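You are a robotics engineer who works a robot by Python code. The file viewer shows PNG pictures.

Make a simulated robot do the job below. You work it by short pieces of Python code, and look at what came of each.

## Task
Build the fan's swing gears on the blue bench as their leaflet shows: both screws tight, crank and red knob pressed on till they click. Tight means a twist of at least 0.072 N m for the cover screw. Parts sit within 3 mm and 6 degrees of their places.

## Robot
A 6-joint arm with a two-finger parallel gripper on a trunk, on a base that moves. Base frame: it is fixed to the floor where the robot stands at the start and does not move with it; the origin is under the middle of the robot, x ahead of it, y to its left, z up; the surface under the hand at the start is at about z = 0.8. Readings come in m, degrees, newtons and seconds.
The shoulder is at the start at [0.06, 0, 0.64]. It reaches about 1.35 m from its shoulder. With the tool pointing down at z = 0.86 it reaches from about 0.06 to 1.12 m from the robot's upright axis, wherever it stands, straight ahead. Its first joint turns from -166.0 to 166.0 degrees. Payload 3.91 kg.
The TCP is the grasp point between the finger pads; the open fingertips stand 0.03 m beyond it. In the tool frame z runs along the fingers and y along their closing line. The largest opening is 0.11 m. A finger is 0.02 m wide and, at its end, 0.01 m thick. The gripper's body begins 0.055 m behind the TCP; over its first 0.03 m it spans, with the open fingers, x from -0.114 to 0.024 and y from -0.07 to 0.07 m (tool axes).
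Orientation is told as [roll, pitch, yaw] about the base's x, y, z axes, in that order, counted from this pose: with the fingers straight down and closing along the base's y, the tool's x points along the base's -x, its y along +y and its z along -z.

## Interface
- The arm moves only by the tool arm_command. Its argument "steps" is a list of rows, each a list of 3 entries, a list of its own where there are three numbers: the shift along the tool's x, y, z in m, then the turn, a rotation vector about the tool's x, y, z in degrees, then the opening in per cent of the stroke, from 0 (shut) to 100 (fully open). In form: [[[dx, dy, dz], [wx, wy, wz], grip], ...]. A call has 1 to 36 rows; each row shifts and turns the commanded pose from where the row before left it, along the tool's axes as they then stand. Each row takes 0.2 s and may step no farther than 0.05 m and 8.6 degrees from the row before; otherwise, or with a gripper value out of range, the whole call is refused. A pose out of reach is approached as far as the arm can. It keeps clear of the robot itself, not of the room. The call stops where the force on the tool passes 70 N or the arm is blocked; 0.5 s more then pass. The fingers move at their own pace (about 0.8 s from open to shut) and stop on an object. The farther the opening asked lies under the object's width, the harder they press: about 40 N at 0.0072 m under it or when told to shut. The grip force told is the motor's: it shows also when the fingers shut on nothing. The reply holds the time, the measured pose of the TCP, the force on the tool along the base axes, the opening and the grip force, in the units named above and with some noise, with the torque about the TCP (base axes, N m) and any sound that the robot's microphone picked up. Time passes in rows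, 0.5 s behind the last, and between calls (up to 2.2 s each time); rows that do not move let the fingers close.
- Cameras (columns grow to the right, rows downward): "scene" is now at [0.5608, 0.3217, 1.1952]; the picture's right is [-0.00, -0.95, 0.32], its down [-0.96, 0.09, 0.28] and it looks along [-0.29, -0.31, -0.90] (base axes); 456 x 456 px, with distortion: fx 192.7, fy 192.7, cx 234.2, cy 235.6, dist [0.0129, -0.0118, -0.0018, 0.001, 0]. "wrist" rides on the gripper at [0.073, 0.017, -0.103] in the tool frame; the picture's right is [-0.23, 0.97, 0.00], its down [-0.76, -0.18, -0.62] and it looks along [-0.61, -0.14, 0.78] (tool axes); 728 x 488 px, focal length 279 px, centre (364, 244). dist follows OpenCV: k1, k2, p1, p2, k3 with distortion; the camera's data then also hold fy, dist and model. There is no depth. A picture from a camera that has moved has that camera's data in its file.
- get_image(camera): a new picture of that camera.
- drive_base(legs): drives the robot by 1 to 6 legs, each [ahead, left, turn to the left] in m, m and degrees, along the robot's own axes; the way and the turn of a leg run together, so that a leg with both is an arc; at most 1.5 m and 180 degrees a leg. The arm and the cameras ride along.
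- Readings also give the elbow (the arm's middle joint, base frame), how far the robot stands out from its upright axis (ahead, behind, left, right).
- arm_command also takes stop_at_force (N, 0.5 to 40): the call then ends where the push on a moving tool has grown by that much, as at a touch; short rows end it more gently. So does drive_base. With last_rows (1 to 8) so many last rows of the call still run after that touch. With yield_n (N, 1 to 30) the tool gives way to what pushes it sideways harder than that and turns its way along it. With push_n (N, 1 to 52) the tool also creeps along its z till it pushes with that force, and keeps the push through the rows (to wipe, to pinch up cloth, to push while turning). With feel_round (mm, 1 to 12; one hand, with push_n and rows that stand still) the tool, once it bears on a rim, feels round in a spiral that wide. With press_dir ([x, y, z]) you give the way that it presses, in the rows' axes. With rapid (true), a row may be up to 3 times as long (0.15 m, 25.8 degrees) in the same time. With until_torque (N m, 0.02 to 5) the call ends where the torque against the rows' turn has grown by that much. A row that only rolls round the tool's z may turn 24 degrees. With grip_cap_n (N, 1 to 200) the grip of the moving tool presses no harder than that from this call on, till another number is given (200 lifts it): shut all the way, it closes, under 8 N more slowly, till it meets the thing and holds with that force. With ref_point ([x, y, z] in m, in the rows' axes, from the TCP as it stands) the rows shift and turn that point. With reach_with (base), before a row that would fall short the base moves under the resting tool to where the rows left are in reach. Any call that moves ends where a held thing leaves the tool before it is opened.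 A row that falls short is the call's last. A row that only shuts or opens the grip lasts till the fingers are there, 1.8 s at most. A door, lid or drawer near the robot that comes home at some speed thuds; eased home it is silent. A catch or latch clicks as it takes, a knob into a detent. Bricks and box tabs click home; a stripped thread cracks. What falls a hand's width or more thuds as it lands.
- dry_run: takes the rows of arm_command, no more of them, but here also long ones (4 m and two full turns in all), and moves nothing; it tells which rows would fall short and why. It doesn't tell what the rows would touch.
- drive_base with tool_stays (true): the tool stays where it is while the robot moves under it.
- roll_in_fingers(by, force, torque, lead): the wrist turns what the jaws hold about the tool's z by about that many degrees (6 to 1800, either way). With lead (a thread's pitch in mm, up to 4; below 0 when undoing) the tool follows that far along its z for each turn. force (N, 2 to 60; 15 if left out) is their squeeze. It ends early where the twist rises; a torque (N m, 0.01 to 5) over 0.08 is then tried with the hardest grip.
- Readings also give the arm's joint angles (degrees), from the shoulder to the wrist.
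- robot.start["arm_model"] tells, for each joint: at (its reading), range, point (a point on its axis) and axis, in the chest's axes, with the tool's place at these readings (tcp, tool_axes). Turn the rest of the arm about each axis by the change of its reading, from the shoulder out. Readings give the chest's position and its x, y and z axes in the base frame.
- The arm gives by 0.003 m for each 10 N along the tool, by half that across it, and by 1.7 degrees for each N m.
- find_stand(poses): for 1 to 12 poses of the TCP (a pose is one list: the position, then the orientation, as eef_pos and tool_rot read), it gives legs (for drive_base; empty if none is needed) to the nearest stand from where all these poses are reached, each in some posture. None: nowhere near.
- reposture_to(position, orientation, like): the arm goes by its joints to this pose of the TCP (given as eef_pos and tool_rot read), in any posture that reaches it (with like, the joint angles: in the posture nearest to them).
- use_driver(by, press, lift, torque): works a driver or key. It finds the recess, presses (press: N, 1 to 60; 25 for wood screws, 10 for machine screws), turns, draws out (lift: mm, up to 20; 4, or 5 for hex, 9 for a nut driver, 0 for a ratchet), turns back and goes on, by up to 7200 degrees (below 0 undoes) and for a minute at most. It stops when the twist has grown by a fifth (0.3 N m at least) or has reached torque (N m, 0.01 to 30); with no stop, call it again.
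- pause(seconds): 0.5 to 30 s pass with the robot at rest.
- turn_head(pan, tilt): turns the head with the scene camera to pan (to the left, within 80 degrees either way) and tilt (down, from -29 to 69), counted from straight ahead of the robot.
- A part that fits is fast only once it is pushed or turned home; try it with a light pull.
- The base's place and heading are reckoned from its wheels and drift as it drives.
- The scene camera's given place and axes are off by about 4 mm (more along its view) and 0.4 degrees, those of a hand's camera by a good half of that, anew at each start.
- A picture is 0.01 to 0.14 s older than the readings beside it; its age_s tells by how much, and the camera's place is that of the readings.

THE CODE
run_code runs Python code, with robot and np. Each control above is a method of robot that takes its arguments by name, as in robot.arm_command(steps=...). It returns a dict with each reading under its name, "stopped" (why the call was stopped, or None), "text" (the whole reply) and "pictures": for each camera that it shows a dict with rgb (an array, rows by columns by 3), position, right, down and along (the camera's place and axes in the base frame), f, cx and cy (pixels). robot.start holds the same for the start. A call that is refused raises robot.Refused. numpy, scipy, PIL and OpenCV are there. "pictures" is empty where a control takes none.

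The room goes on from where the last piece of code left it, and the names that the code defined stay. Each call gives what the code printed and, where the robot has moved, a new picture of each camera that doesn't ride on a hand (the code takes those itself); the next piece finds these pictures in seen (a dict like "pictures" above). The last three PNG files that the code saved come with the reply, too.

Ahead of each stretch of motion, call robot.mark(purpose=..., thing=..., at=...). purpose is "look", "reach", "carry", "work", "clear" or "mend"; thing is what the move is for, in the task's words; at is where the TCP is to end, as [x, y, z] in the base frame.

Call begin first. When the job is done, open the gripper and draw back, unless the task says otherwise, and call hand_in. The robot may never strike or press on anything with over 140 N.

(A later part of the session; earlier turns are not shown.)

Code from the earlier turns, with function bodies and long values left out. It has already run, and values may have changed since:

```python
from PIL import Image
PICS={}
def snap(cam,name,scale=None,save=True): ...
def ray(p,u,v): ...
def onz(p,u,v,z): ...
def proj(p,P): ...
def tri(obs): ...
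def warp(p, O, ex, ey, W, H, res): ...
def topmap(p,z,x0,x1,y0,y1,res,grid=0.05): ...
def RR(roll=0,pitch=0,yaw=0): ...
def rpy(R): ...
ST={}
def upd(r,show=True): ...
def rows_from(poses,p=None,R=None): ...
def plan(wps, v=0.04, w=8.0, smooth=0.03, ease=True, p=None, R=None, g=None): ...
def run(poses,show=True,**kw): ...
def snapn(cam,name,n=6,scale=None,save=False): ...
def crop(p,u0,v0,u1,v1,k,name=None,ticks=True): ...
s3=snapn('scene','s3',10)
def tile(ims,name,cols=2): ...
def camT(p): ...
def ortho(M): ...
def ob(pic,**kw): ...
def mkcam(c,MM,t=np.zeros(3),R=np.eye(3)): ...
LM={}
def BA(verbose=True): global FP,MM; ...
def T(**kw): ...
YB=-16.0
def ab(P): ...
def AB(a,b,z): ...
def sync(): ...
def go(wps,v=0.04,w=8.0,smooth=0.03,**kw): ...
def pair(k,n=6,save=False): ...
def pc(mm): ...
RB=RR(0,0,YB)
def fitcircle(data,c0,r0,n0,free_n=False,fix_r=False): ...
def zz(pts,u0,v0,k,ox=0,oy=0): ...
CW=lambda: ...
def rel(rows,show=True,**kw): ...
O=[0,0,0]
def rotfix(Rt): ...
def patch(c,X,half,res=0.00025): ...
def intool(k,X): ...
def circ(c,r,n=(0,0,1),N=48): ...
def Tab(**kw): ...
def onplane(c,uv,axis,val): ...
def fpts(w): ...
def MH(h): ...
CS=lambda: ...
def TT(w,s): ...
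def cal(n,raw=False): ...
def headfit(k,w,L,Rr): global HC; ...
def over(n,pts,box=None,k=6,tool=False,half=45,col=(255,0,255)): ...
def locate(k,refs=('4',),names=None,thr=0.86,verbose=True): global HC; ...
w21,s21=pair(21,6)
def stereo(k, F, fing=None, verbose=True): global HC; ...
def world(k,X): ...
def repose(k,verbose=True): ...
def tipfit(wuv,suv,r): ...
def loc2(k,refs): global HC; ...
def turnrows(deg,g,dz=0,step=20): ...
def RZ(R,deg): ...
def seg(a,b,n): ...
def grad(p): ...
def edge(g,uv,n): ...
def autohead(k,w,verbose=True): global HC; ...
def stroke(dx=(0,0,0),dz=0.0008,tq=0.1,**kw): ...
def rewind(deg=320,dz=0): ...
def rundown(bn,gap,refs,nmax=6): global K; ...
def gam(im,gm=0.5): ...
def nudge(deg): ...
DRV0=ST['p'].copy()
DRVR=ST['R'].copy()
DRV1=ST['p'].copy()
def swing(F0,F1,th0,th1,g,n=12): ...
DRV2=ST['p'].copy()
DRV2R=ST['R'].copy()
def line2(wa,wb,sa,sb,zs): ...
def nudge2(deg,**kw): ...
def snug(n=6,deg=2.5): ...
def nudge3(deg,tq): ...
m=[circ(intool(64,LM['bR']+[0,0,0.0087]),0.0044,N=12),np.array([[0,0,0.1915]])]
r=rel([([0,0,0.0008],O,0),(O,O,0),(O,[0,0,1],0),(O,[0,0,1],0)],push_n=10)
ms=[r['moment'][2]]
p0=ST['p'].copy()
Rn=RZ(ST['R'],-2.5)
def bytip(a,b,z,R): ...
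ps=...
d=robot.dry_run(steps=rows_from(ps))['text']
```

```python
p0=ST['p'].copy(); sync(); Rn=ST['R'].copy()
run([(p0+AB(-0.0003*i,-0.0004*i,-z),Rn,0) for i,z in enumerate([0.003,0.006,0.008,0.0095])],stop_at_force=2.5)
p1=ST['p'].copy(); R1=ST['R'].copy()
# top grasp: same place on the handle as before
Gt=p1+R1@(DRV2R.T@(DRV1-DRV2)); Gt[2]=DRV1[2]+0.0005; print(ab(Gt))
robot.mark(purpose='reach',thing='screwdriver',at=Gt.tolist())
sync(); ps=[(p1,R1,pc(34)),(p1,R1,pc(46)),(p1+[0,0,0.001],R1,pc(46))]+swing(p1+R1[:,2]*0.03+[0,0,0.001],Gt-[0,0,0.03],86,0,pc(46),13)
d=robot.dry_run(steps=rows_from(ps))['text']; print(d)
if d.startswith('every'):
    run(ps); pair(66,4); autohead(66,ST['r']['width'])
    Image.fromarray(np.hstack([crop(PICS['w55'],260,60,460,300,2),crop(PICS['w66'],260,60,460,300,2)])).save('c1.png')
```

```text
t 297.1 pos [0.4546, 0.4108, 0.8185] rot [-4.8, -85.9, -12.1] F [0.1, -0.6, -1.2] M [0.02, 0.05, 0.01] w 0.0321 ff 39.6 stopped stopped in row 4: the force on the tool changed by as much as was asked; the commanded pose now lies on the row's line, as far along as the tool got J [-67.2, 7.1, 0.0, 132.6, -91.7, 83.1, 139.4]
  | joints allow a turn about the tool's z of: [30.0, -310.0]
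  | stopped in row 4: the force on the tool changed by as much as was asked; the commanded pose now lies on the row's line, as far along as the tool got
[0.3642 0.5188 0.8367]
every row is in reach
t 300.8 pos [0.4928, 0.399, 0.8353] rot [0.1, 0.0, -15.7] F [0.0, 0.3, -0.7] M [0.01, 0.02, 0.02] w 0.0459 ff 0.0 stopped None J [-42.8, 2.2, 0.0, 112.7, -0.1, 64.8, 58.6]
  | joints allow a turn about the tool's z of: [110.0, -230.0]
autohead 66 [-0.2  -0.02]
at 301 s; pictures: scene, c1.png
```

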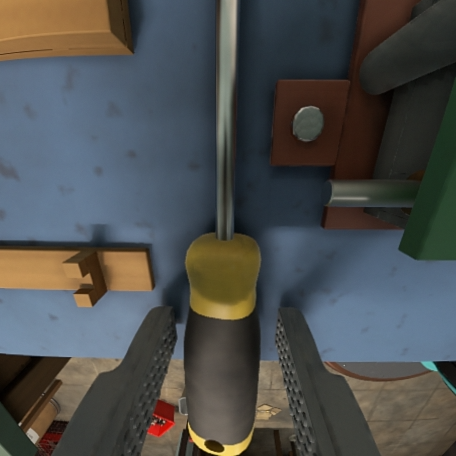

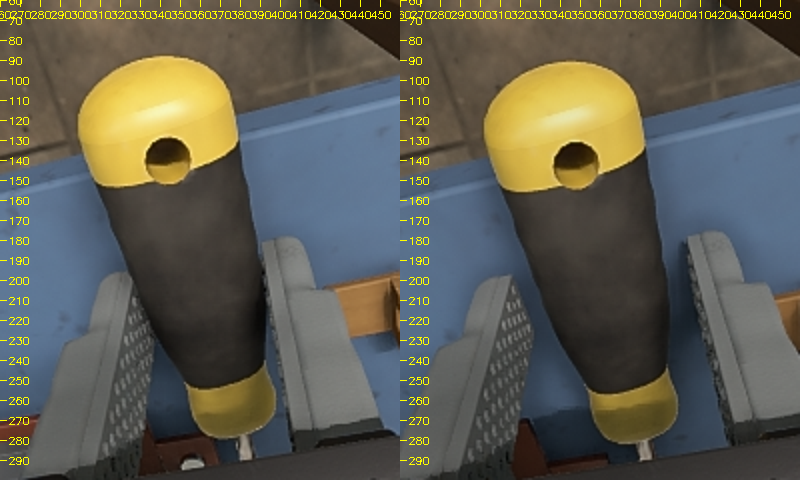

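```python
rel([([0,0.0008,0],O,pc(40)),(O,O,0)],grip_cap_n=200)
assert 0.029<ST['r']['width']<0.035
p0=ST['p'].copy(); Rn=ST['R'].copy(); tg=DRV0+AB(0,0.005,0)
robot.mark(purpose='carry',thing='screwdriver',at=tg.tolist())
sync(); ps=[(p0+[0,0,0.008],Rn,0)]
ps+=plan([(p0+[0,0,0.045],Rn,0),(p0+AB(0,-0.01,0.082),RZ(DRVR,88),0),(AB(0.365,0.17,0.92),RZ(DRVR,18),0),(tg+AB(-0.003,0.008,0.055),DRVR,0),(tg+[0,0,0.008],DRVR,0)],v=0.04,w=8.3,smooth=0.025,p=ps[-1][0],R=Rn)
r=run(ps)
assert not r['stopped']
h=ST['p'][2]-DRV0[2]+0.0012
rel([([0,0,h*f],O,0) for f in(0.4,0.3,0.2,0.1)],stop_at_force=2.5)
# crank position from the earlier views
print('crank',ab(tri([(cal('w3'),248.3,139.6),(s3,341.4,379),(cal('s53'),224.5,455.5)])[0]))
```

```text
t 301.7 pos [0.493, 0.399, 0.8353] rot [-0.1, 0.1, -16.3] F [0.2, -0.3, 0.7] M [0.04, 0.0, -0.03] w 0.0328 ff 39.9 stopped None J [-42.7, 2.3, 0.0, 112.6, -0.1, 65.0, 59.1]
  | joints allow a turn about the tool's z of: [110.0, -230.0]
t 306.4 pos [0.3817, -0.0486, 0.8433] rot [-0.5, 0.0, 74.2] F [-1.0, 0.4, -0.1] M [-0.09, 0.0, -0.02] w 0.0328 ff 40.0 stopped None J [8.6, -24.7, 0.0, 135.3, -0.1, 68.9, -82.7]
  | joints allow a turn about the tool's z of: [250.0, -90.0]
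t 307.4 pos [0.3798, -0.0485, 0.835] rot [-0.5, 0.0, 74.2] F [-0.9, 0.3, -1.0] M [-0.03, 0.01, 0.02] w 0.0328 ff 40.3 stopped None J [8.7, -24.5, 0.0, 136.0, -0.1, 68.0, -82.7]
  | joints allow a turn about the tool's z of: [250.0, -90.0]
crank [ 0.4099 -0.2424  0.8046]
at 307 s; pictures: scene
```

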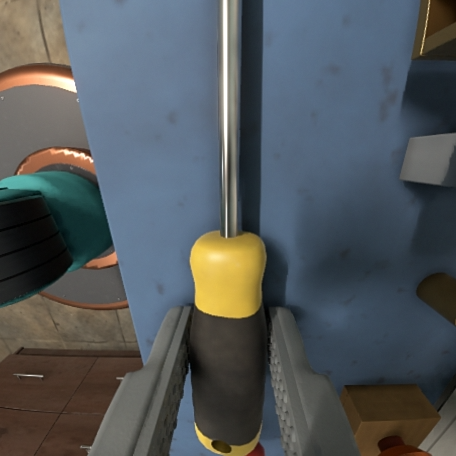

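```python
p0=ST['p'].copy(); sync(); Rn=ST['R'].copy()
robot.mark(purpose='clear',thing='screwdriver',at=(p0+[0,0,0.05]).tolist())
run([(p0,Rn,pc(35)),(p0,Rn,pc(48)),(p0+[0,0,0.004],Rn,pc(48)),(p0+[0,0,0.025],Rn,pc(48)),(p0+[0,0,0.06],Rn,pc(46))])
pair(67,4); autohead(67,ST['r']['width'])
GC=AB(0.432,-0.2445,0.862)
robot.mark(purpose='reach',thing='crank',at=[GC[0],GC[1],0.834])
go([(AB(0.375,0.04,0.985),RR(0,0,62),pc(44)),(AB(0.385,-0.06,1.005),RR(0,0,36),pc(42)),(AB(0.41,-0.225,1.0),RR(0,0,-8),pc(42)),(GC+[0,0,0.07],RB,pc(42)),(GC,RB,pc(42))],v=0.04,w=8.3,smooth=0.025)
pair(68,6); autohead(68,ST['r']['width'])
m=[circ(AB(0.432,-0.2445,0.81),0.012,N=24)]
tile([gam(over('w68',m,half=35,k=10),0.7),gam(over('s68',m,half=35,k=10),0.7)],'c1')
```

```text
t 309.2 pos [0.3792, -0.051, 0.8965] rot [-0.4, 0.0, 74.2] F [-1.2, 0.7, -0.2] M [0.04, 0.02, 0.01] w 0.0449 ff 0.0 stopped None J [8.9, -26.3, 0.0, 130.6, -0.1, 75.3, -82.9]
  | joints allow a turn about the tool's z of: [250.0, -90.0]
autohead 67 [0.6  0.22]
t 313.5 pos [0.3477, -0.3521, 0.8611] rot [0.2, 0.0, -16.1] F [-0.6, 0.2, -0.3] M [0.0, 0.03, 0.01] w 0.0423 ff 0.0 stopped None J [51.0, -11.3, 0.0, 123.5, 0.1, 67.8, -34.9]
  | joints allow a turn about the tool's z of: [200.0, -130.0]
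autohead 68 [-0.24 -0.  ]
at 313 s; pictures: scene, c1.png
```

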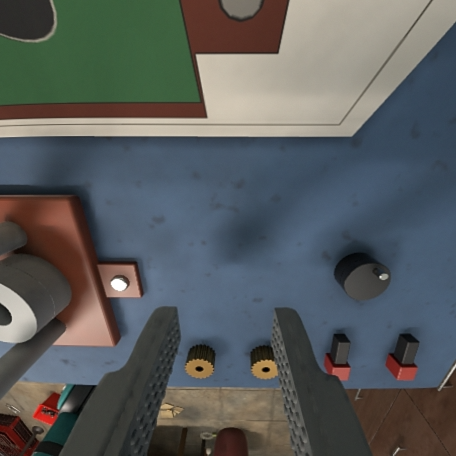

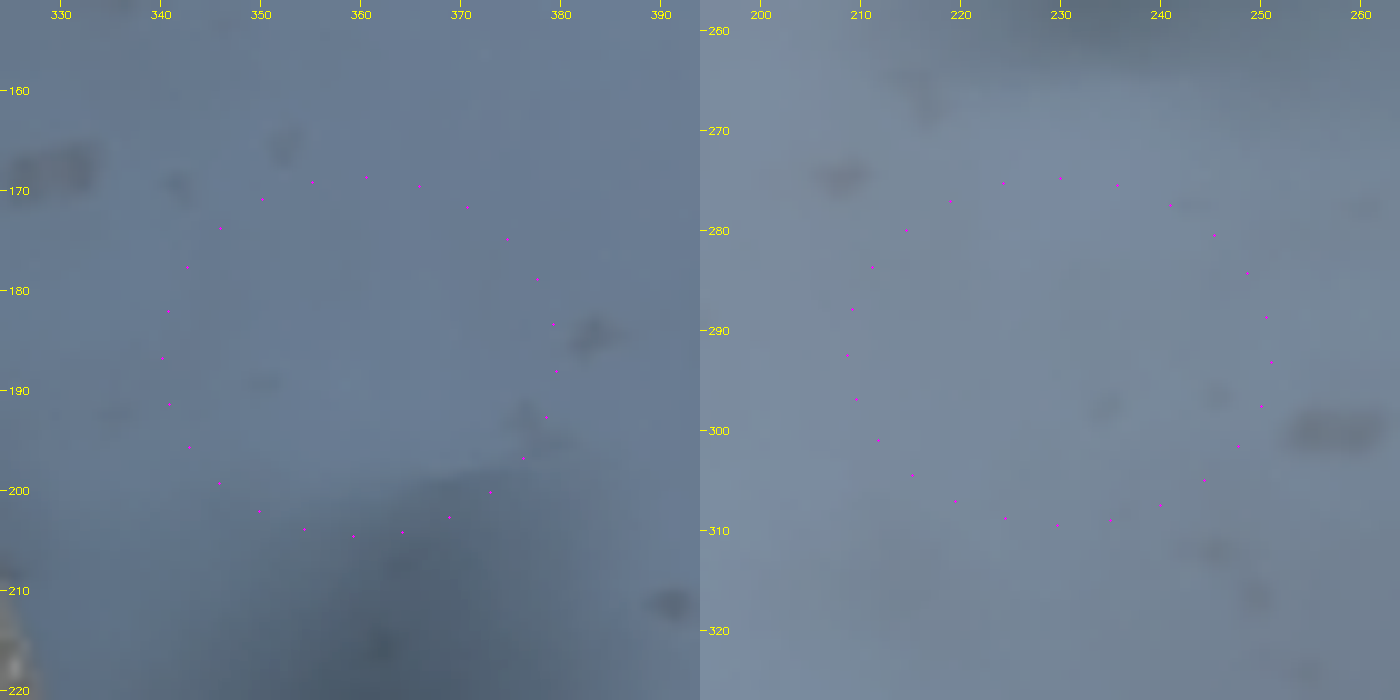

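```python
X=onz(cal('s68'),368,282,0.811); print(ab(X),proj(cal('w68'),X))
m=[X[None]]
tile([gam(over('w68',m,half=38,k=9),0.7),gam(over('s68',m,half=38,k=9),0.7)],'c1')
Image.fromarray(np.hstack([crop(s21,60,290,260,400,4),crop(PICS['s67'],150,280,350,390,4)])).save('c2.png')
```

```text
[ 0.4407 -0.3192  0.811 ] [[253.4718 223.7831]]
at 313 s; pictures: c1.png, c2.png
```

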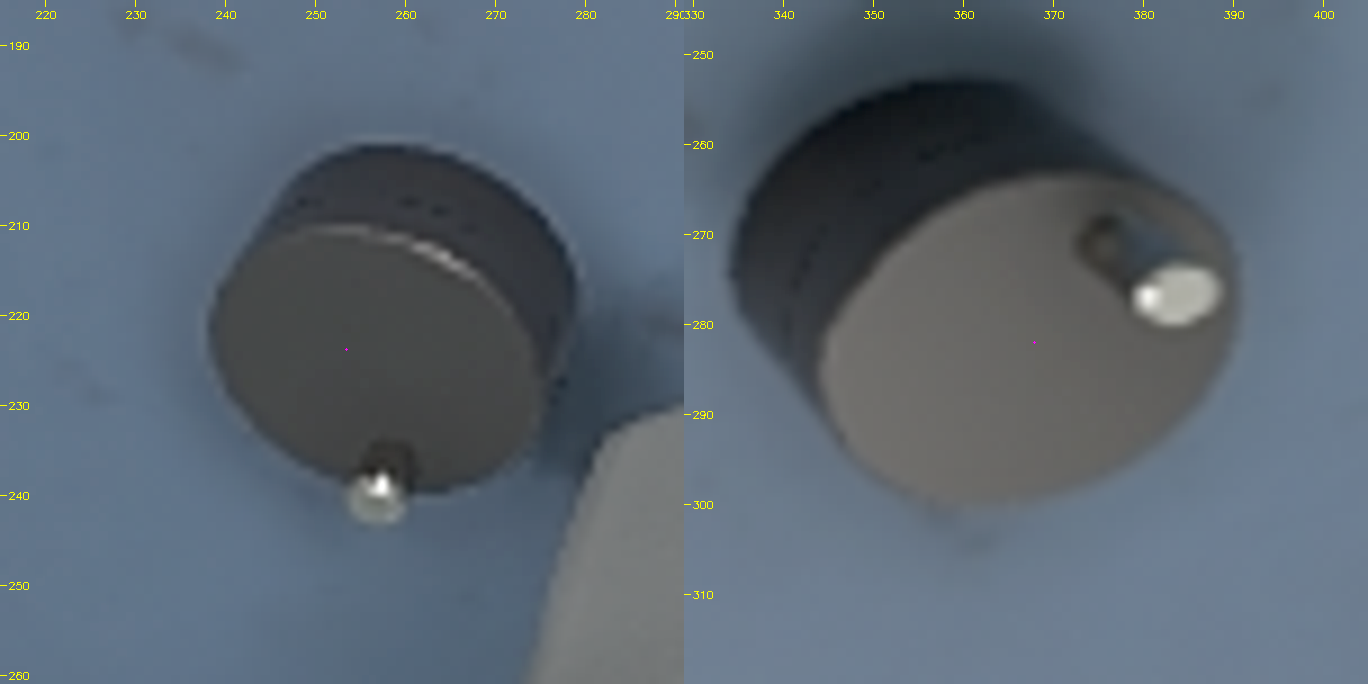

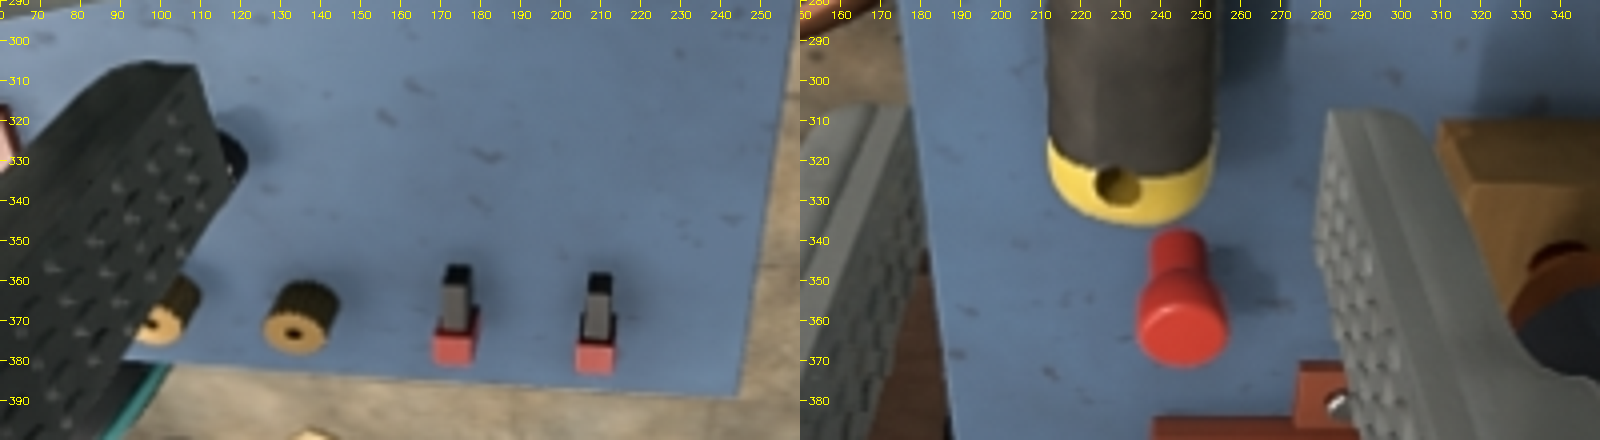

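```python
pin=stereo(68,dict(p=((256.8,240.5),(383.8,276.7))),fing=(0.0423,(177,307),(274.3,307.8)))['p']
wp=zz([(208,328),(230,272),(290,232),(340,227),(430,248),(500,300),(540,370),(540,430),(500,478),(440,493),(320,476),(250,420)],215,185,9)
sp=zz([(820,370),(850,295),(920,222),(1000,182),(1070,172),(1170,185),(1230,240),(1240,320),(1200,410),(1120,470),(1000,506),(900,490),(840,440)],329,244,9,684)
c,rc,_,e=fitcircle([(CW(),wp),(CS(),sp)],[-0.01,-0.075,0.05],0.012,[0,0,1]); print(c,rc,e)
cb,rb,_,e=fitcircle([(CW(),zz([(300,172),(380,144),(480,172),(560,240),(578,300)],215,185,9)),(CS(),zz([(740,320),(730,270),(760,180),(850,108),(950,80)],329,244,9,684))],[-0.01,-0.075,0.06],0.012,[0,0,1]); print(cb,rb,e)
CR=world(68,c); dp=world(68,pin)-CR; pinyaw=np.degrees(np.arctan2(dp[1],dp[0])); print(ab(CR),ab(dp),pinyaw,'turn needed',(YB-90)-pinyaw)
```

```text
head [-0.   -0.01] gaps [0.0001]
[-0.0106 -0.0742  0.0482] 0.01190187979105541 0.1279495761859789
[-0.0105 -0.0742  0.0596] 0.011850818348833137 0.09850169158147747
[ 0.4418 -0.3167  0.8126] [ 0.0075 -0.0022  0.0058] -32.121594628737796 turn needed -73.8784053712622
at 313 s; pictures: none, as the robot has not moved
```

```python
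GC=CR.copy(); GC[2]=0.8342; RK=RR(0,0,-32.1)
robot.mark(purpose='reach',thing='crank',at=GC.tolist())
go([(GC+[0,0,0.027],RK,pc(42)),(GC,RK,pc(42))],v=0.022,smooth=0.008)
pair(69,6); autohead(69,ST['r']['width'])
m=[circ(CR,0.0119,N=24)]
tile([gam(over('w69',m,box=(330,175,400,245),k=10),0.7),gam(over('s69',m,box=(190,300,260,370),k=10),0.7)],'c1')
```

```text
t 315.1 pos [0.3392, -0.427, 0.8333] rot [-0.1, 0.2, -31.9] F [0.3, 0.0, 0.2] M [-0.01, 0.03, 0.01] w 0.0423 ff 0.0 stopped None J [57.0, -5.0, 0.0, 120.6, -0.1, 64.4, -25.0]
  | joints allow a turn about the tool's z of: [190.0, -140.0]
autohead 69 [-0.3 -0.1]
at 315 s; pictures: scene, c1.png
```

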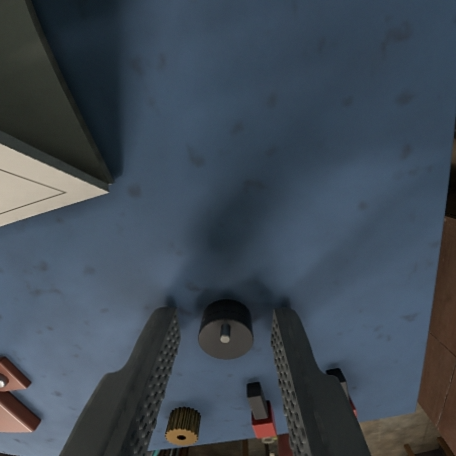

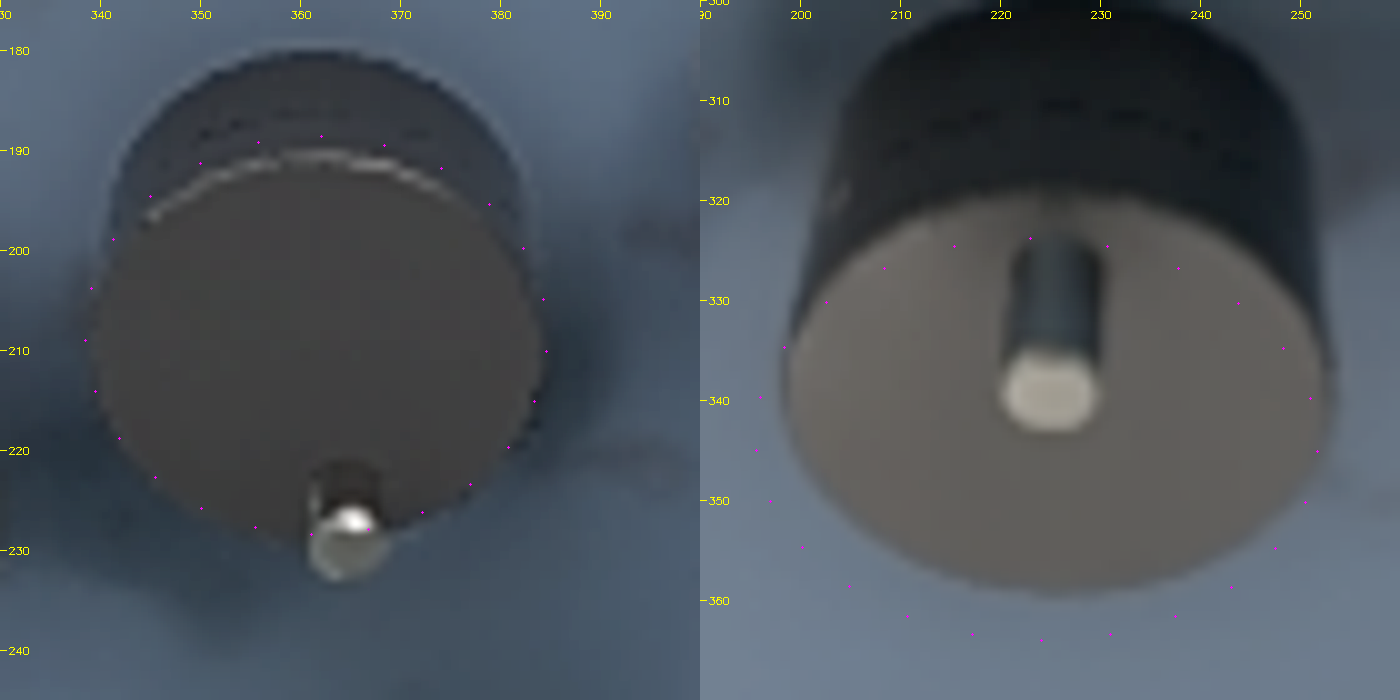

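```python
rel([([-0.0005,-0.0002,0],O,pc(34)),(O,O,0)],grip_cap_n=200)
assert 0.021<ST['r']['width']<0.025
tg=np.array([LM['hB'][0],LM['hB'][1],0.900])
robot.mark(purpose='carry',thing='crank',at=[tg[0],tg[1],0.884])
p0=ST['p'].copy(); sync(); Rn=ST['R'].copy(); RP=RR(0,0,-106)
ps=[(p0+[0,0,0.008],Rn,0)]
ps+=plan([(p0+[0,0,0.07],Rn,0),(AB(0.43,-0.27,0.995),RR(0,0,-40),0),(AB(0.43,-0.12,1.015),RR(0,0,-58),0),(AB(0.435,0.08,1.01),RR(0,0,-78),0),(tg+[0,0,0.03],RP,0),(tg,RP,0)],v=0.044,smooth=0.025,p=ps[-1][0],R=Rn)
d=robot.dry_run(steps=rows_from(ps))['text']; print(d); assert d.startswith('every')
run(ps)
pair(70,8); autohead(70,ST['r']['width']); loc2(70,('4','24','38','42','41')); print(intool(70,LM['hB']+[0,0,0.0455]))
m=[circ([0,0,0.0215],0.0119,N=24),circ(intool(70,LM['hS']+[0,0,0.0555]),0.0022,N=12),circ(intool(70,LM['bR']+[0,0,0.009]),0.0044,N=12),circ(intool(70,LM['bL']+[0,0,0.009]),0.0044,N=12),circ(intool(70,LM['hB']+[0,0,0.0135]),0.0085,N=24)]
tile([gam(over('w70',m,tool=True,box=(310,90,410,245),k=7),0.8),gam(over('s70',m,tool=True,box=(175,215,275,370),k=7),0.8)],'c1')
```

```text
t 315.8 pos [0.3392, -0.4273, 0.833] rot [-0.1, 0.3, -31.9] F [0.6, -0.5, 0.0] M [0.02, 0.0, 0.02] w 0.023 ff 40.4 stopped None J [57.0, -5.0, 0.0, 120.6, -0.2, 64.5, -25.0]
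  | joints allow a turn about the tool's z of: [190.0, -140.0]
every row is in reach
t 321.6 pos [0.5494, 0.2811, 0.9012] rot [0.2, -0.2, -106.1] F [0.1, -0.2, -0.2] M [0.02, -0.03, 0.02] w 0.023 ff 40.3 stopped None J [-29.9, -1.9, 0.0, 110.0, -0.2, 71.8, 136.1]
  | joints allow a turn about the tool's z of: [30.0, -300.0]
autohead 70 [-0.1 -0.5]
repose 70 [0.4512 0.4206 0.9008] [   0.13   -0.04 -105.73] rms 0.39 ['w:boL', 's:tRF', 's:tRB', 'w:tLF', 'w:tLB', 's:pFR', 'w:pFL', 's:kFR', 's:kBR']
[ 0.0005 -0.0017  0.0431]
at 322 s; pictures: scene, c1.png
```

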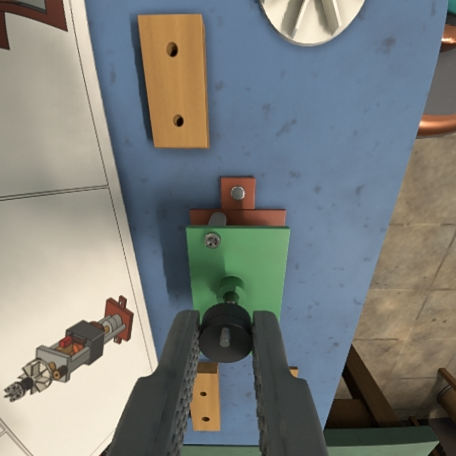

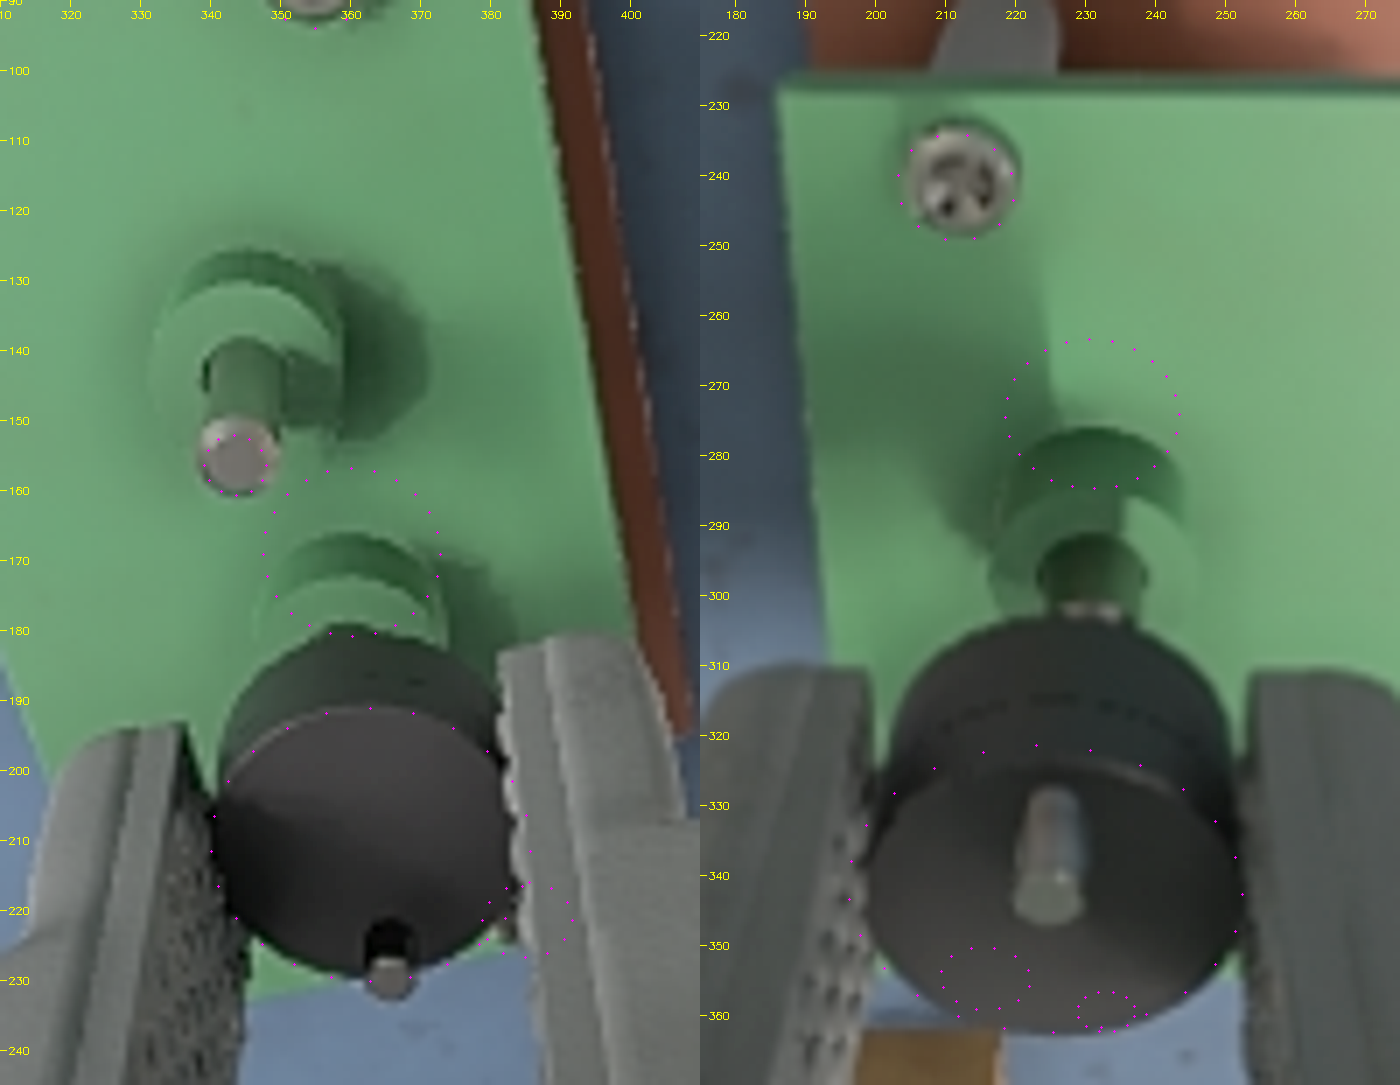

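```python
headfit(70,0.023,(198.9,310.3),(253.2,311)); repose(70)
ck,rk,_,e=fitcircle([(CW(),zz([(232,778),(290,727),(370,705),(450,725),(500,770),(220,880),(270,950),(340,976),(450,960),(510,905)],310,90,7)),(CS(),zz([(867,880),(900,820),(980,775),(1060,762),(1150,775),(1215,815),(1235,920),(1170,1005),(1060,1035),(950,1015),(880,950)],175,215,7,700))],[0,0,0.0215],0.0119,[0,0,1]); print('crank top',ck,rk,e)
cb,rb,_,e=fitcircle([(CW(),zz([(352,575),(447,632),(410,591),(290,597)],310,90,7)),(CS(),zz([(988,578),(1198,580),(1092,488),(1020,512),(1165,512)],175,215,7,700))],[0,-0.002,0.052],0.0085,[0,0,1]); print('boss top',cb,rb,e)
print('hB axis',intool(70,LM['hB']+[0,0,0.0455]),'shaft edge',tipfit((359.5,179.1),(230.5,301),0.004))
WS=world(70,cb)
d=(cb+intool(70,LM['hB']+[0,0,0.0455]))/2-ck; print(d)
rel([([d[0]*0.85,d[1]*0.85,0.004],O,0),([0,0,0.004],O,0)],stop_at_force=4)
pair(71,6); loc2(71,('70',)); print('boss',intool(71,WS)-ck,'axis',intool(71,LM['hB']+[0,0,0.0455])-ck)
```

```text
head [ 0.06 -0.48] [-0.1   0.07  0.11 -0.07]
repose 70 [0.451  0.4207 0.9007] [   0.1    -0.1  -105.89] rms 0.38 ['w:boL', 's:tRF', 's:tRB', 'w:tLF', 'w:tLB', 's:pFR', 'w:pFL', 's:kFR', 's:kBR']
crank top [ 0.0004 -0.0001  0.0212] 0.011576034692353392 0.2596897789793614
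boss top [ 0.0005 -0.0016  0.0512] 0.008601542446316454 0.12985811808892575
hB axis [ 0.0005 -0.0014  0.043 ] shaft edge (array([ 0.0029, -0.001 ,  0.0464]), array([-1. ,  0.1, -1. , -0.1]))
[ 0.0001 -0.0014  0.0259]
t 322.5 pos [0.5483, 0.281, 0.891] rot [0.1, -0.2, -106.1] F [-1.0, 0.9, 0.4] M [-0.03, 0.02, 0.03] w 0.023 ff 40.3 stopped None J [-30.0, -1.7, 0.0, 110.8, -0.2, 70.9, 136.2]
  | joints allow a turn about the tool's z of: [30.0, -300.0]
repose 71 [0.4501 0.4204 0.8914] [   0.1    -0.19 -105.94] rms 0.18 ['w:boL', 's:tRF', 's:tRB', 'w:tLF', 's:pFR', 'w:pFL']
boss [ 0.0003 -0.0007  0.0207] axis [ 0.0003 -0.0004  0.0125]
at 322 s; pictures: scene
```

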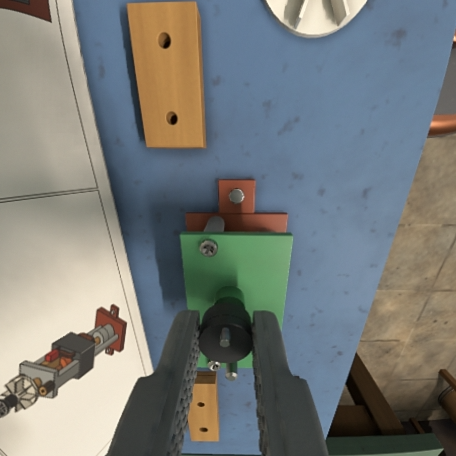

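```python
rel([([0.0003,-0.0005,0.0004],O,0)]+[([0,0,0.001],O,0)]*8,stop_at_force=6)
pair(72,6); loc2(72,('70','71')); print('boss',intool(72,WS)-ck)
m=[circ(ck,0.0119,N=24)]
tile([gam(over('w72',m,tool=True,half=40,k=6),0.8),gam(over('s72',m,tool=True,box=(185,285,265,365),k=6),0.8)],'c1')
```

```text
t 324.6 pos [0.5487, 0.2816, 0.8842] rot [0.2, -0.1, -106.1] F [-0.5, 0.1, 2.9] M [0.04, 0.02, 0.0] w 0.023 ff 40.3 stopped None J [-30.0, -1.5, 0.0, 111.4, -0.2, 70.1, 136.2]
  | joints allow a turn about the tool's z of: [30.0, -300.0]
repose 72 [0.45   0.4209 0.8846] [   0.2    -0.08 -105.96] rms 0.17 ['w:boL', 's:tRF', 's:tRB', 'w:tLF', 'w:tLB', 's:pFR', 'w:pFL']
boss [-0.0003 -0.0006  0.0139]
at 325 s; pictures: scene, c1.png
```

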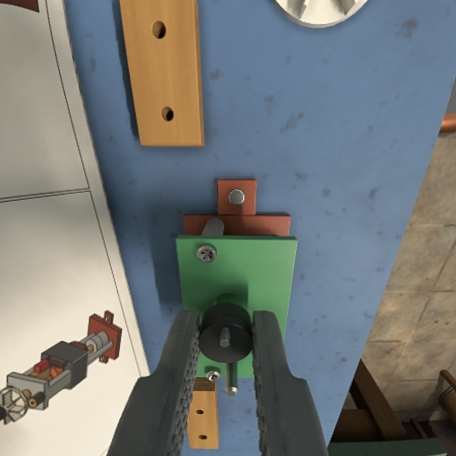

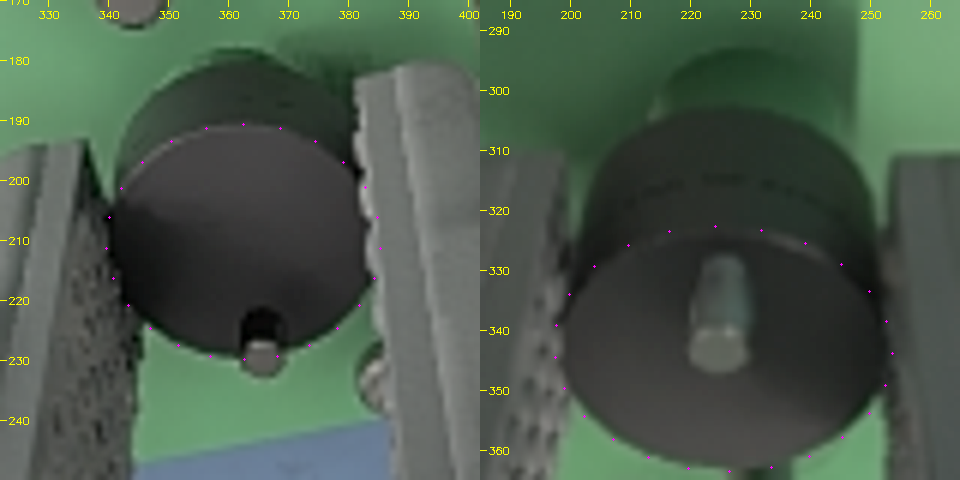

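```python
robot.mark(purpose='work',thing='crank',at=(ST['p']-[0,0,0.002]).tolist())
r=rel([(O,O,0)]*5,push_n=22)
pair(73,6); loc2(73,('70','72')); print('boss',intool(73,WS)-ck)
m=[circ(ck,0.0119,N=24)]
tile([gam(over('w73',m,tool=True,half=40,k=6),0.8),gam(over('s73',m,tool=True,box=(185,285,265,365),k=6),0.8)],'c1')
```

```text
t 325.8 pos [0.5474, 0.2806, 0.8832] rot [0.0, 0.0, -106.1] F [-3.6, 0.3, 22.8] M [0.06, 0.14, 0.0] w 0.023 ff 40.3 stopped None J [-29.9, -1.4, 0.0, 111.4, 0.0, 69.9, 136.0]
  | mean force: [-2.04, 0.22, 16.13]
  | joints allow a turn about the tool's z of: [30.0, -300.0]
  | heard: snap
repose 73 [0.4498 0.4209 0.8835] [   0.01    0.03 -105.95] rms 0.09 ['w:boL', 's:tRF', 's:tRB', 'w:tLF', 'w:tLB', 's:pFR', 'w:pFL']
boss [-0.0003 -0.0003  0.0128]
at 326 s; pictures: scene, c1.png
```

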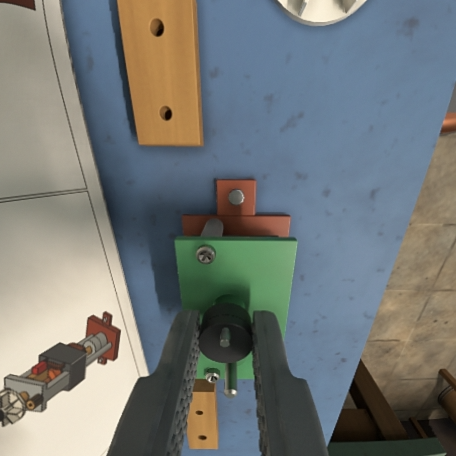

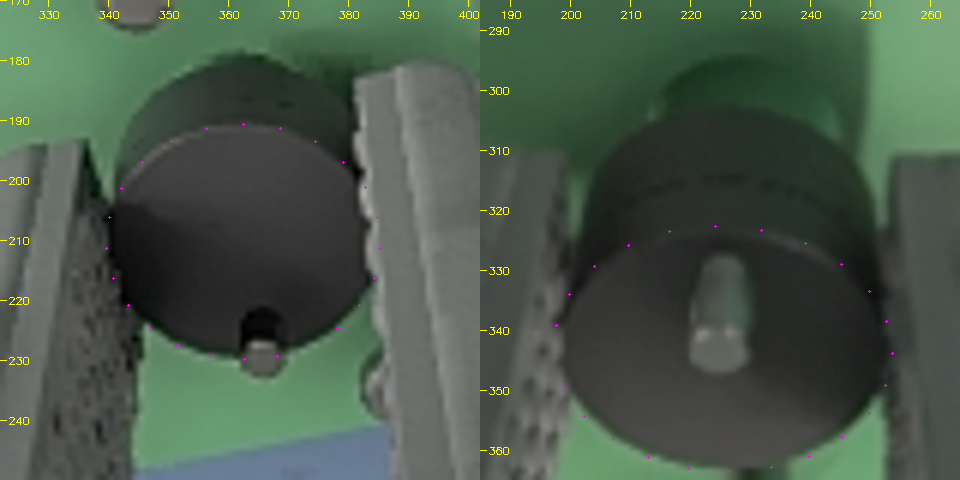

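```python
r=rel([([0,0,-0.001],O,0),(O,O,0),(O,O,0)],push_n=1.5)
r=rel([([0,0,-0.0007],O,0)]*4,stop_at_force=4)
pair(74,6); loc2(74,('70','73')); print('boss',intool(74,WS)-ck)
```

```text
t 326.6 pos [0.5475, 0.2807, 0.8833] rot [-0.2, -0.1, -106.2] F [-4.2, 1.0, 1.4] M [0.06, 0.08, 0.01] w 0.023 ff 40.2 stopped None J [-29.9, -1.4, 0.0, 111.4, 0.0, 70.1, 136.1]
  | mean force: [-2.34, 0.1, 4.92]
  | joints allow a turn about the tool's z of: [30.0, -300.0]
t 327.9 pos [0.5493, 0.2814, 0.8857] rot [-0.2, -0.2, -106.2] F [-2.6, -0.1, -1.4] M [0.0, 0.13, 0.02] w 0.023 ff 39.8 stopped None J [-30.0, -1.5, 0.0, 111.2, -0.1, 70.4, 136.1]
  | joints allow a turn about the tool's z of: [30.0, -300.0]
repose 74 [0.4501 0.4209 0.8855] [  -0.2   -0.2 -106. ] rms 0.2 ['w:boL', 's:tRF', 's:tRB', 'w:tLF', 'w:tLB', 's:pFR', 'w:pFL']
boss [-0.0002 -0.0005  0.0148]
at 328 s; pictures: scene
```

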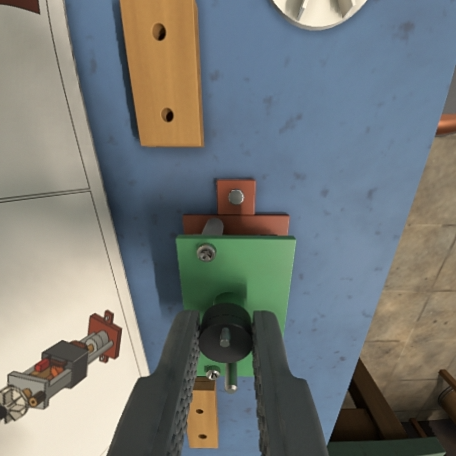

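```python
r=rel([([0,0,-0.0007],O,0)]*4+[(O,O,0),(O,O,0)],stop_at_force=4)
pair(75,6); loc2(75,('70','73')); print('boss',intool(75,WS)-ck)
tile([gam(crop(PICS['w73'],315,135,395,215,6),0.8),gam(crop(PICS['w75'],315,135,395,215,6),0.8)],'c1')
```

```text
t 329.4 pos [0.5491, 0.2815, 0.8853] rot [-0.1, -0.4, -106.3] F [0.2, 0.7, -0.4] M [-0.04, 0.0, -0.01] w 0.023 ff 40.4 stopped stopped in row 5: the force on the tool changed by as much as was asked; the commanded pose now lies on the row's line, as far along as the tool got J [-30.0, -1.5, 0.0, 111.3, -0.1, 70.4, 136.2]
  | joints allow a turn about the tool's z of: [30.0, -300.0]
  | stopped in row 5: the force on the tool changed by as much as was asked; the commanded pose now lies on the row's line, as far along as the tool got
repose 75 [0.4497 0.4211 0.885 ] [  -0.1    -0.4  -105.96] rms 0.13 ['w:boL', 's:tRF', 's:tRB', 'w:tLF', 's:pFR', 'w:pFL']
boss [-0.0003 -0.0001  0.0144]
at 329 s; pictures: scene, c1.png
```

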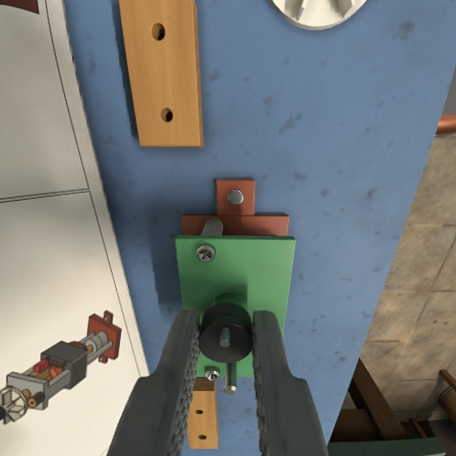

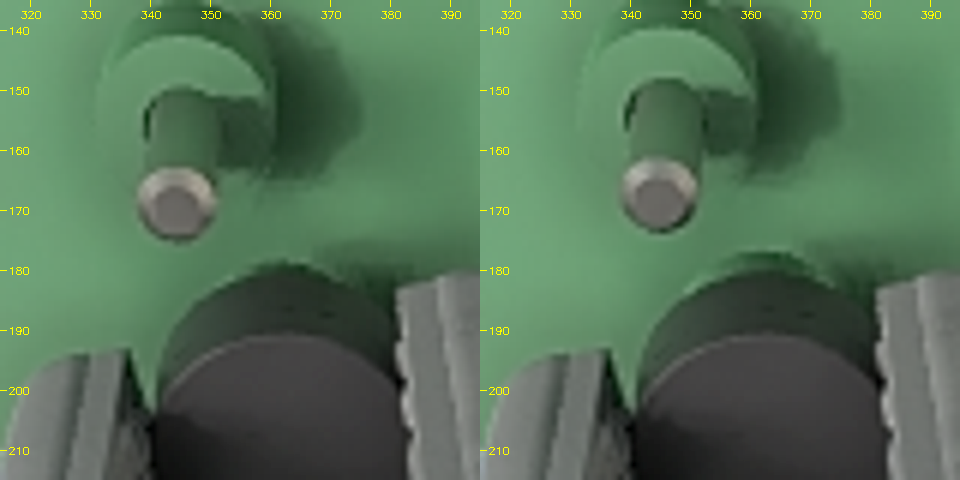

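```python
p0=ST['p'].copy()-[0,0,0.0018]; sync(); Rn=ST['R'].copy()
robot.mark(purpose='clear',thing='crank',at=(p0+[0,0,0.035]).tolist())
run([(p0,Rn,0),(p0,Rn,0),(p0,Rn,pc(34)),(p0+[0,0,0.003],Rn,pc(36)),(p0+[0,0,0.018],Rn,pc(38)),(p0+[0,0,0.038],Rn,pc(38))])
pair(76,4); autohead(76,ST['r']['width'])
KN=AB(0.3912,-0.0373,0.8204); print(proj(cal('s76'),KN))
GK=AB(0.3912,-0.0373,0.885); RN=RR(0,0,138)
robot.mark(purpose='reach',thing='red knob',at=[GK[0],GK[1],0.844])
sync(); ps=plan([(AB(0.44,0.37,0.955),RR(0,0,-75),pc(38)),(AB(0.40,0.17,0.965),RR(0,0,40),pc(38)),(AB(0.388,-0.02,0.96),RN,pc(38)),(GK+[0,0,0.045],RN,pc(38)),(GK,RN,pc(38))],v=0.035,w=16,smooth=0.02)
d=robot.dry_run(steps=rows_from(ps))['text']; print(d); assert d.startswith('every')
run(ps,rapid=True)
pair(77,6); autohead(77,ST['r']['width'])
m=[circ(KN,0.0105,N=24)]
Image.fromarray(np.hstack([over('w77',m,box=(0,0,728,488),k=1),over('w77',m,half=30,k=8)[np.r_[0:480,[479]*8]],over('s77',m,half=30,k=8)[np.r_[0:480,[479]*8]]])).save('c1.png')
```

```text
t 331.3 pos [0.5486, 0.2804, 0.9207] rot [-0.3, -0.4, -106.2] F [0.3, -1.4, 1.0] M [0.02, -0.02, 0.02] w 0.0381 ff 0.1 stopped None J [-29.9, -2.3, 0.0, 108.2, -0.1, 74.5, 136.0]
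  | joints allow a turn about the tool's z of: [30.0, -300.0]
autohead 76 [-0.04 -0.56]
[[ 1.0831e+08 -8.0030e+08]]
every row is in reach
t 336.1 pos [0.3652, -0.1457, 0.8832] rot [-0.3, 0.2, 138.2] F [0.6, 0.4, 0.0] M [-0.03, 0.0, 0.03] w 0.0381 ff 0.1 stopped None J [25.7, -24.4, 0.0, 130.7, 0.3, 73.3, -163.9]
  | joints allow a turn about the tool's z of: [330.0, 0.0]
autohead 77 [ 0.72 -0.24]
at 336 s; pictures: scene, c1.png
```

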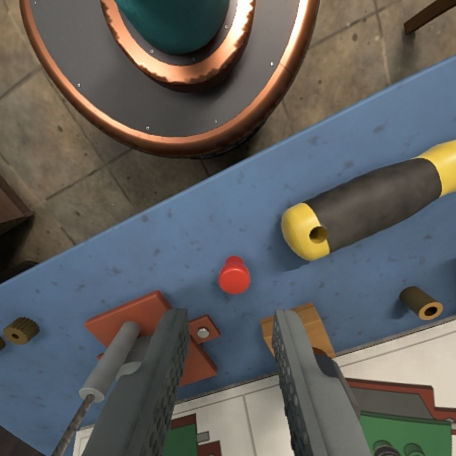

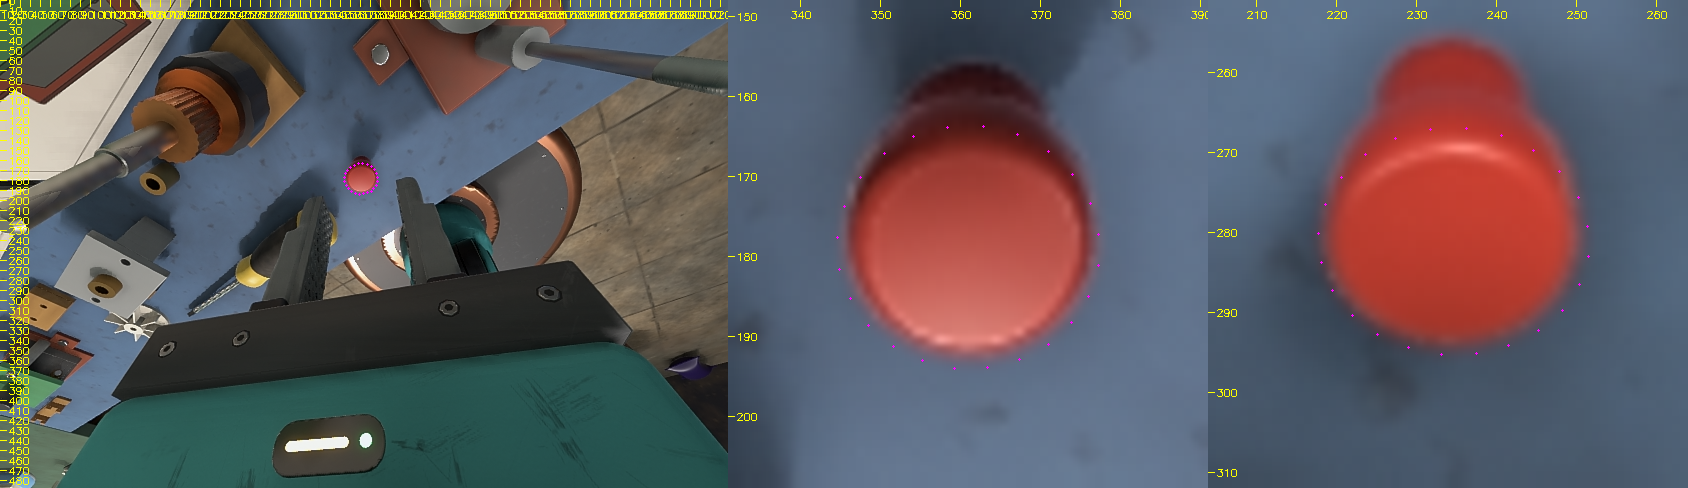

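```python
kt,e=TT((361.3,179),(234.3,281.2)); print(kt,e,'cap bottom',onplane(CS(),(234.3,262.3),0,kt[0]-0.0098),'stem bottom',tipfit((361.7,155.7),(234.3,255.6),0.0068))
rel([([kt[0]*0.5,kt[1]*0.5,0.010],O,pc(33)),([kt[0]*0.5,kt[1]*0.5,0.018],O,pc(30)),([0,0,kt[2]-0.022-0.028],O,pc(30)),(O,O,pc(30)),(O,O,0)],grip_cap_n=200)
assert 0.017<ST['r']['width']<0.022 and not ST['r']['stopped']
tg=np.array([LM['hS'][0],LM['hS'][1],0.922])
robot.mark(purpose='carry',thing='red knob',at=[tg[0],tg[1],0.90])
p0=ST['p'].copy(); sync(); Rn=ST['R'].copy()
ps=[(p0+[0,0,0.008],Rn,0)]
ps+=plan([(p0+[0,0,0.085],Rn,0),(AB(0.392,0.01,0.962),RR(0,0,136),0),(AB(0.44,0.38,0.965),RR(0,0,112),0),(tg+[0,0,0.025],RR(0,0,110),0),(tg,RR(0,0,110),0)],v=0.042,smooth=0.02,p=ps[-1][0],R=Rn)
run(ps)
pair(78,8); autohead(78,ST['r']['width']); loc2(78,('4','24','38','31','20')); print(intool(78,LM['hS']+[0,0,0.0555]))
m=[circ([0,0,0.022],0.0098,N=24),circ(intool(78,LM['hS']+[0,0,0.0555]),0.003,N=12),circ(intool(78,LM['hS']+[0,0,0.0378]),0.0077,N=24)]
tile([gam(over('w78',m,tool=True,box=(322,140,402,240),k=9),0.8),gam(over('s78',m,tool=True,box=(190,265,270,365),k=9),0.8)],'c1')
```

```text
[-0.0011 -0.0013  0.0633] [0.0001, 0.0001] cap bottom [-0.0109 -0.0011  0.0697] stem bottom (array([-0.001 , -0.0002,  0.085 ]), array([-0.9,  0.1, -0.9, -0.1]))
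t 337.7 pos [0.3664, -0.1433, 0.843] rot [-0.2, 0.1, 138.2] F [0.4, -1.0, -0.5] M [-0.03, 0.0, -0.02] w 0.0178 ff 40.1 stopped None J [25.2, -23.2, 0.0, 134.3, 0.2, 68.7, -163.4]
  | mean force: [0.04, 0.25, -0.25]
  | joints allow a turn about the tool's z of: [330.0, 0.0]
t 342.3 pos [0.5552, 0.306, 0.9223] rot [0.1, -0.2, 109.8] F [1.2, 0.3, -0.3] M [0.01, -0.02, -0.02] w 0.0177 ff 40.2 stopped None J [-31.8, -0.7, 0.0, 106.4, 0.2, 74.1, -78.1]
  | joints allow a turn about the tool's z of: [250.0, -90.0]
autohead 78 [ 0.8  -0.08]
repose 78 [0.45   0.447  0.9221] [  0.02  -0.31 109.8 ] rms 0.61 ['s:boL', 'w:tRF', 's:tLF', 's:tLB', 's:pFR', 's:pFL', 's:kFR', 's:gFR', 'w:gBR', 's:gBR']
[-0.0011  0.002   0.0548]
at 342 s; pictures: scene, c1.png
```

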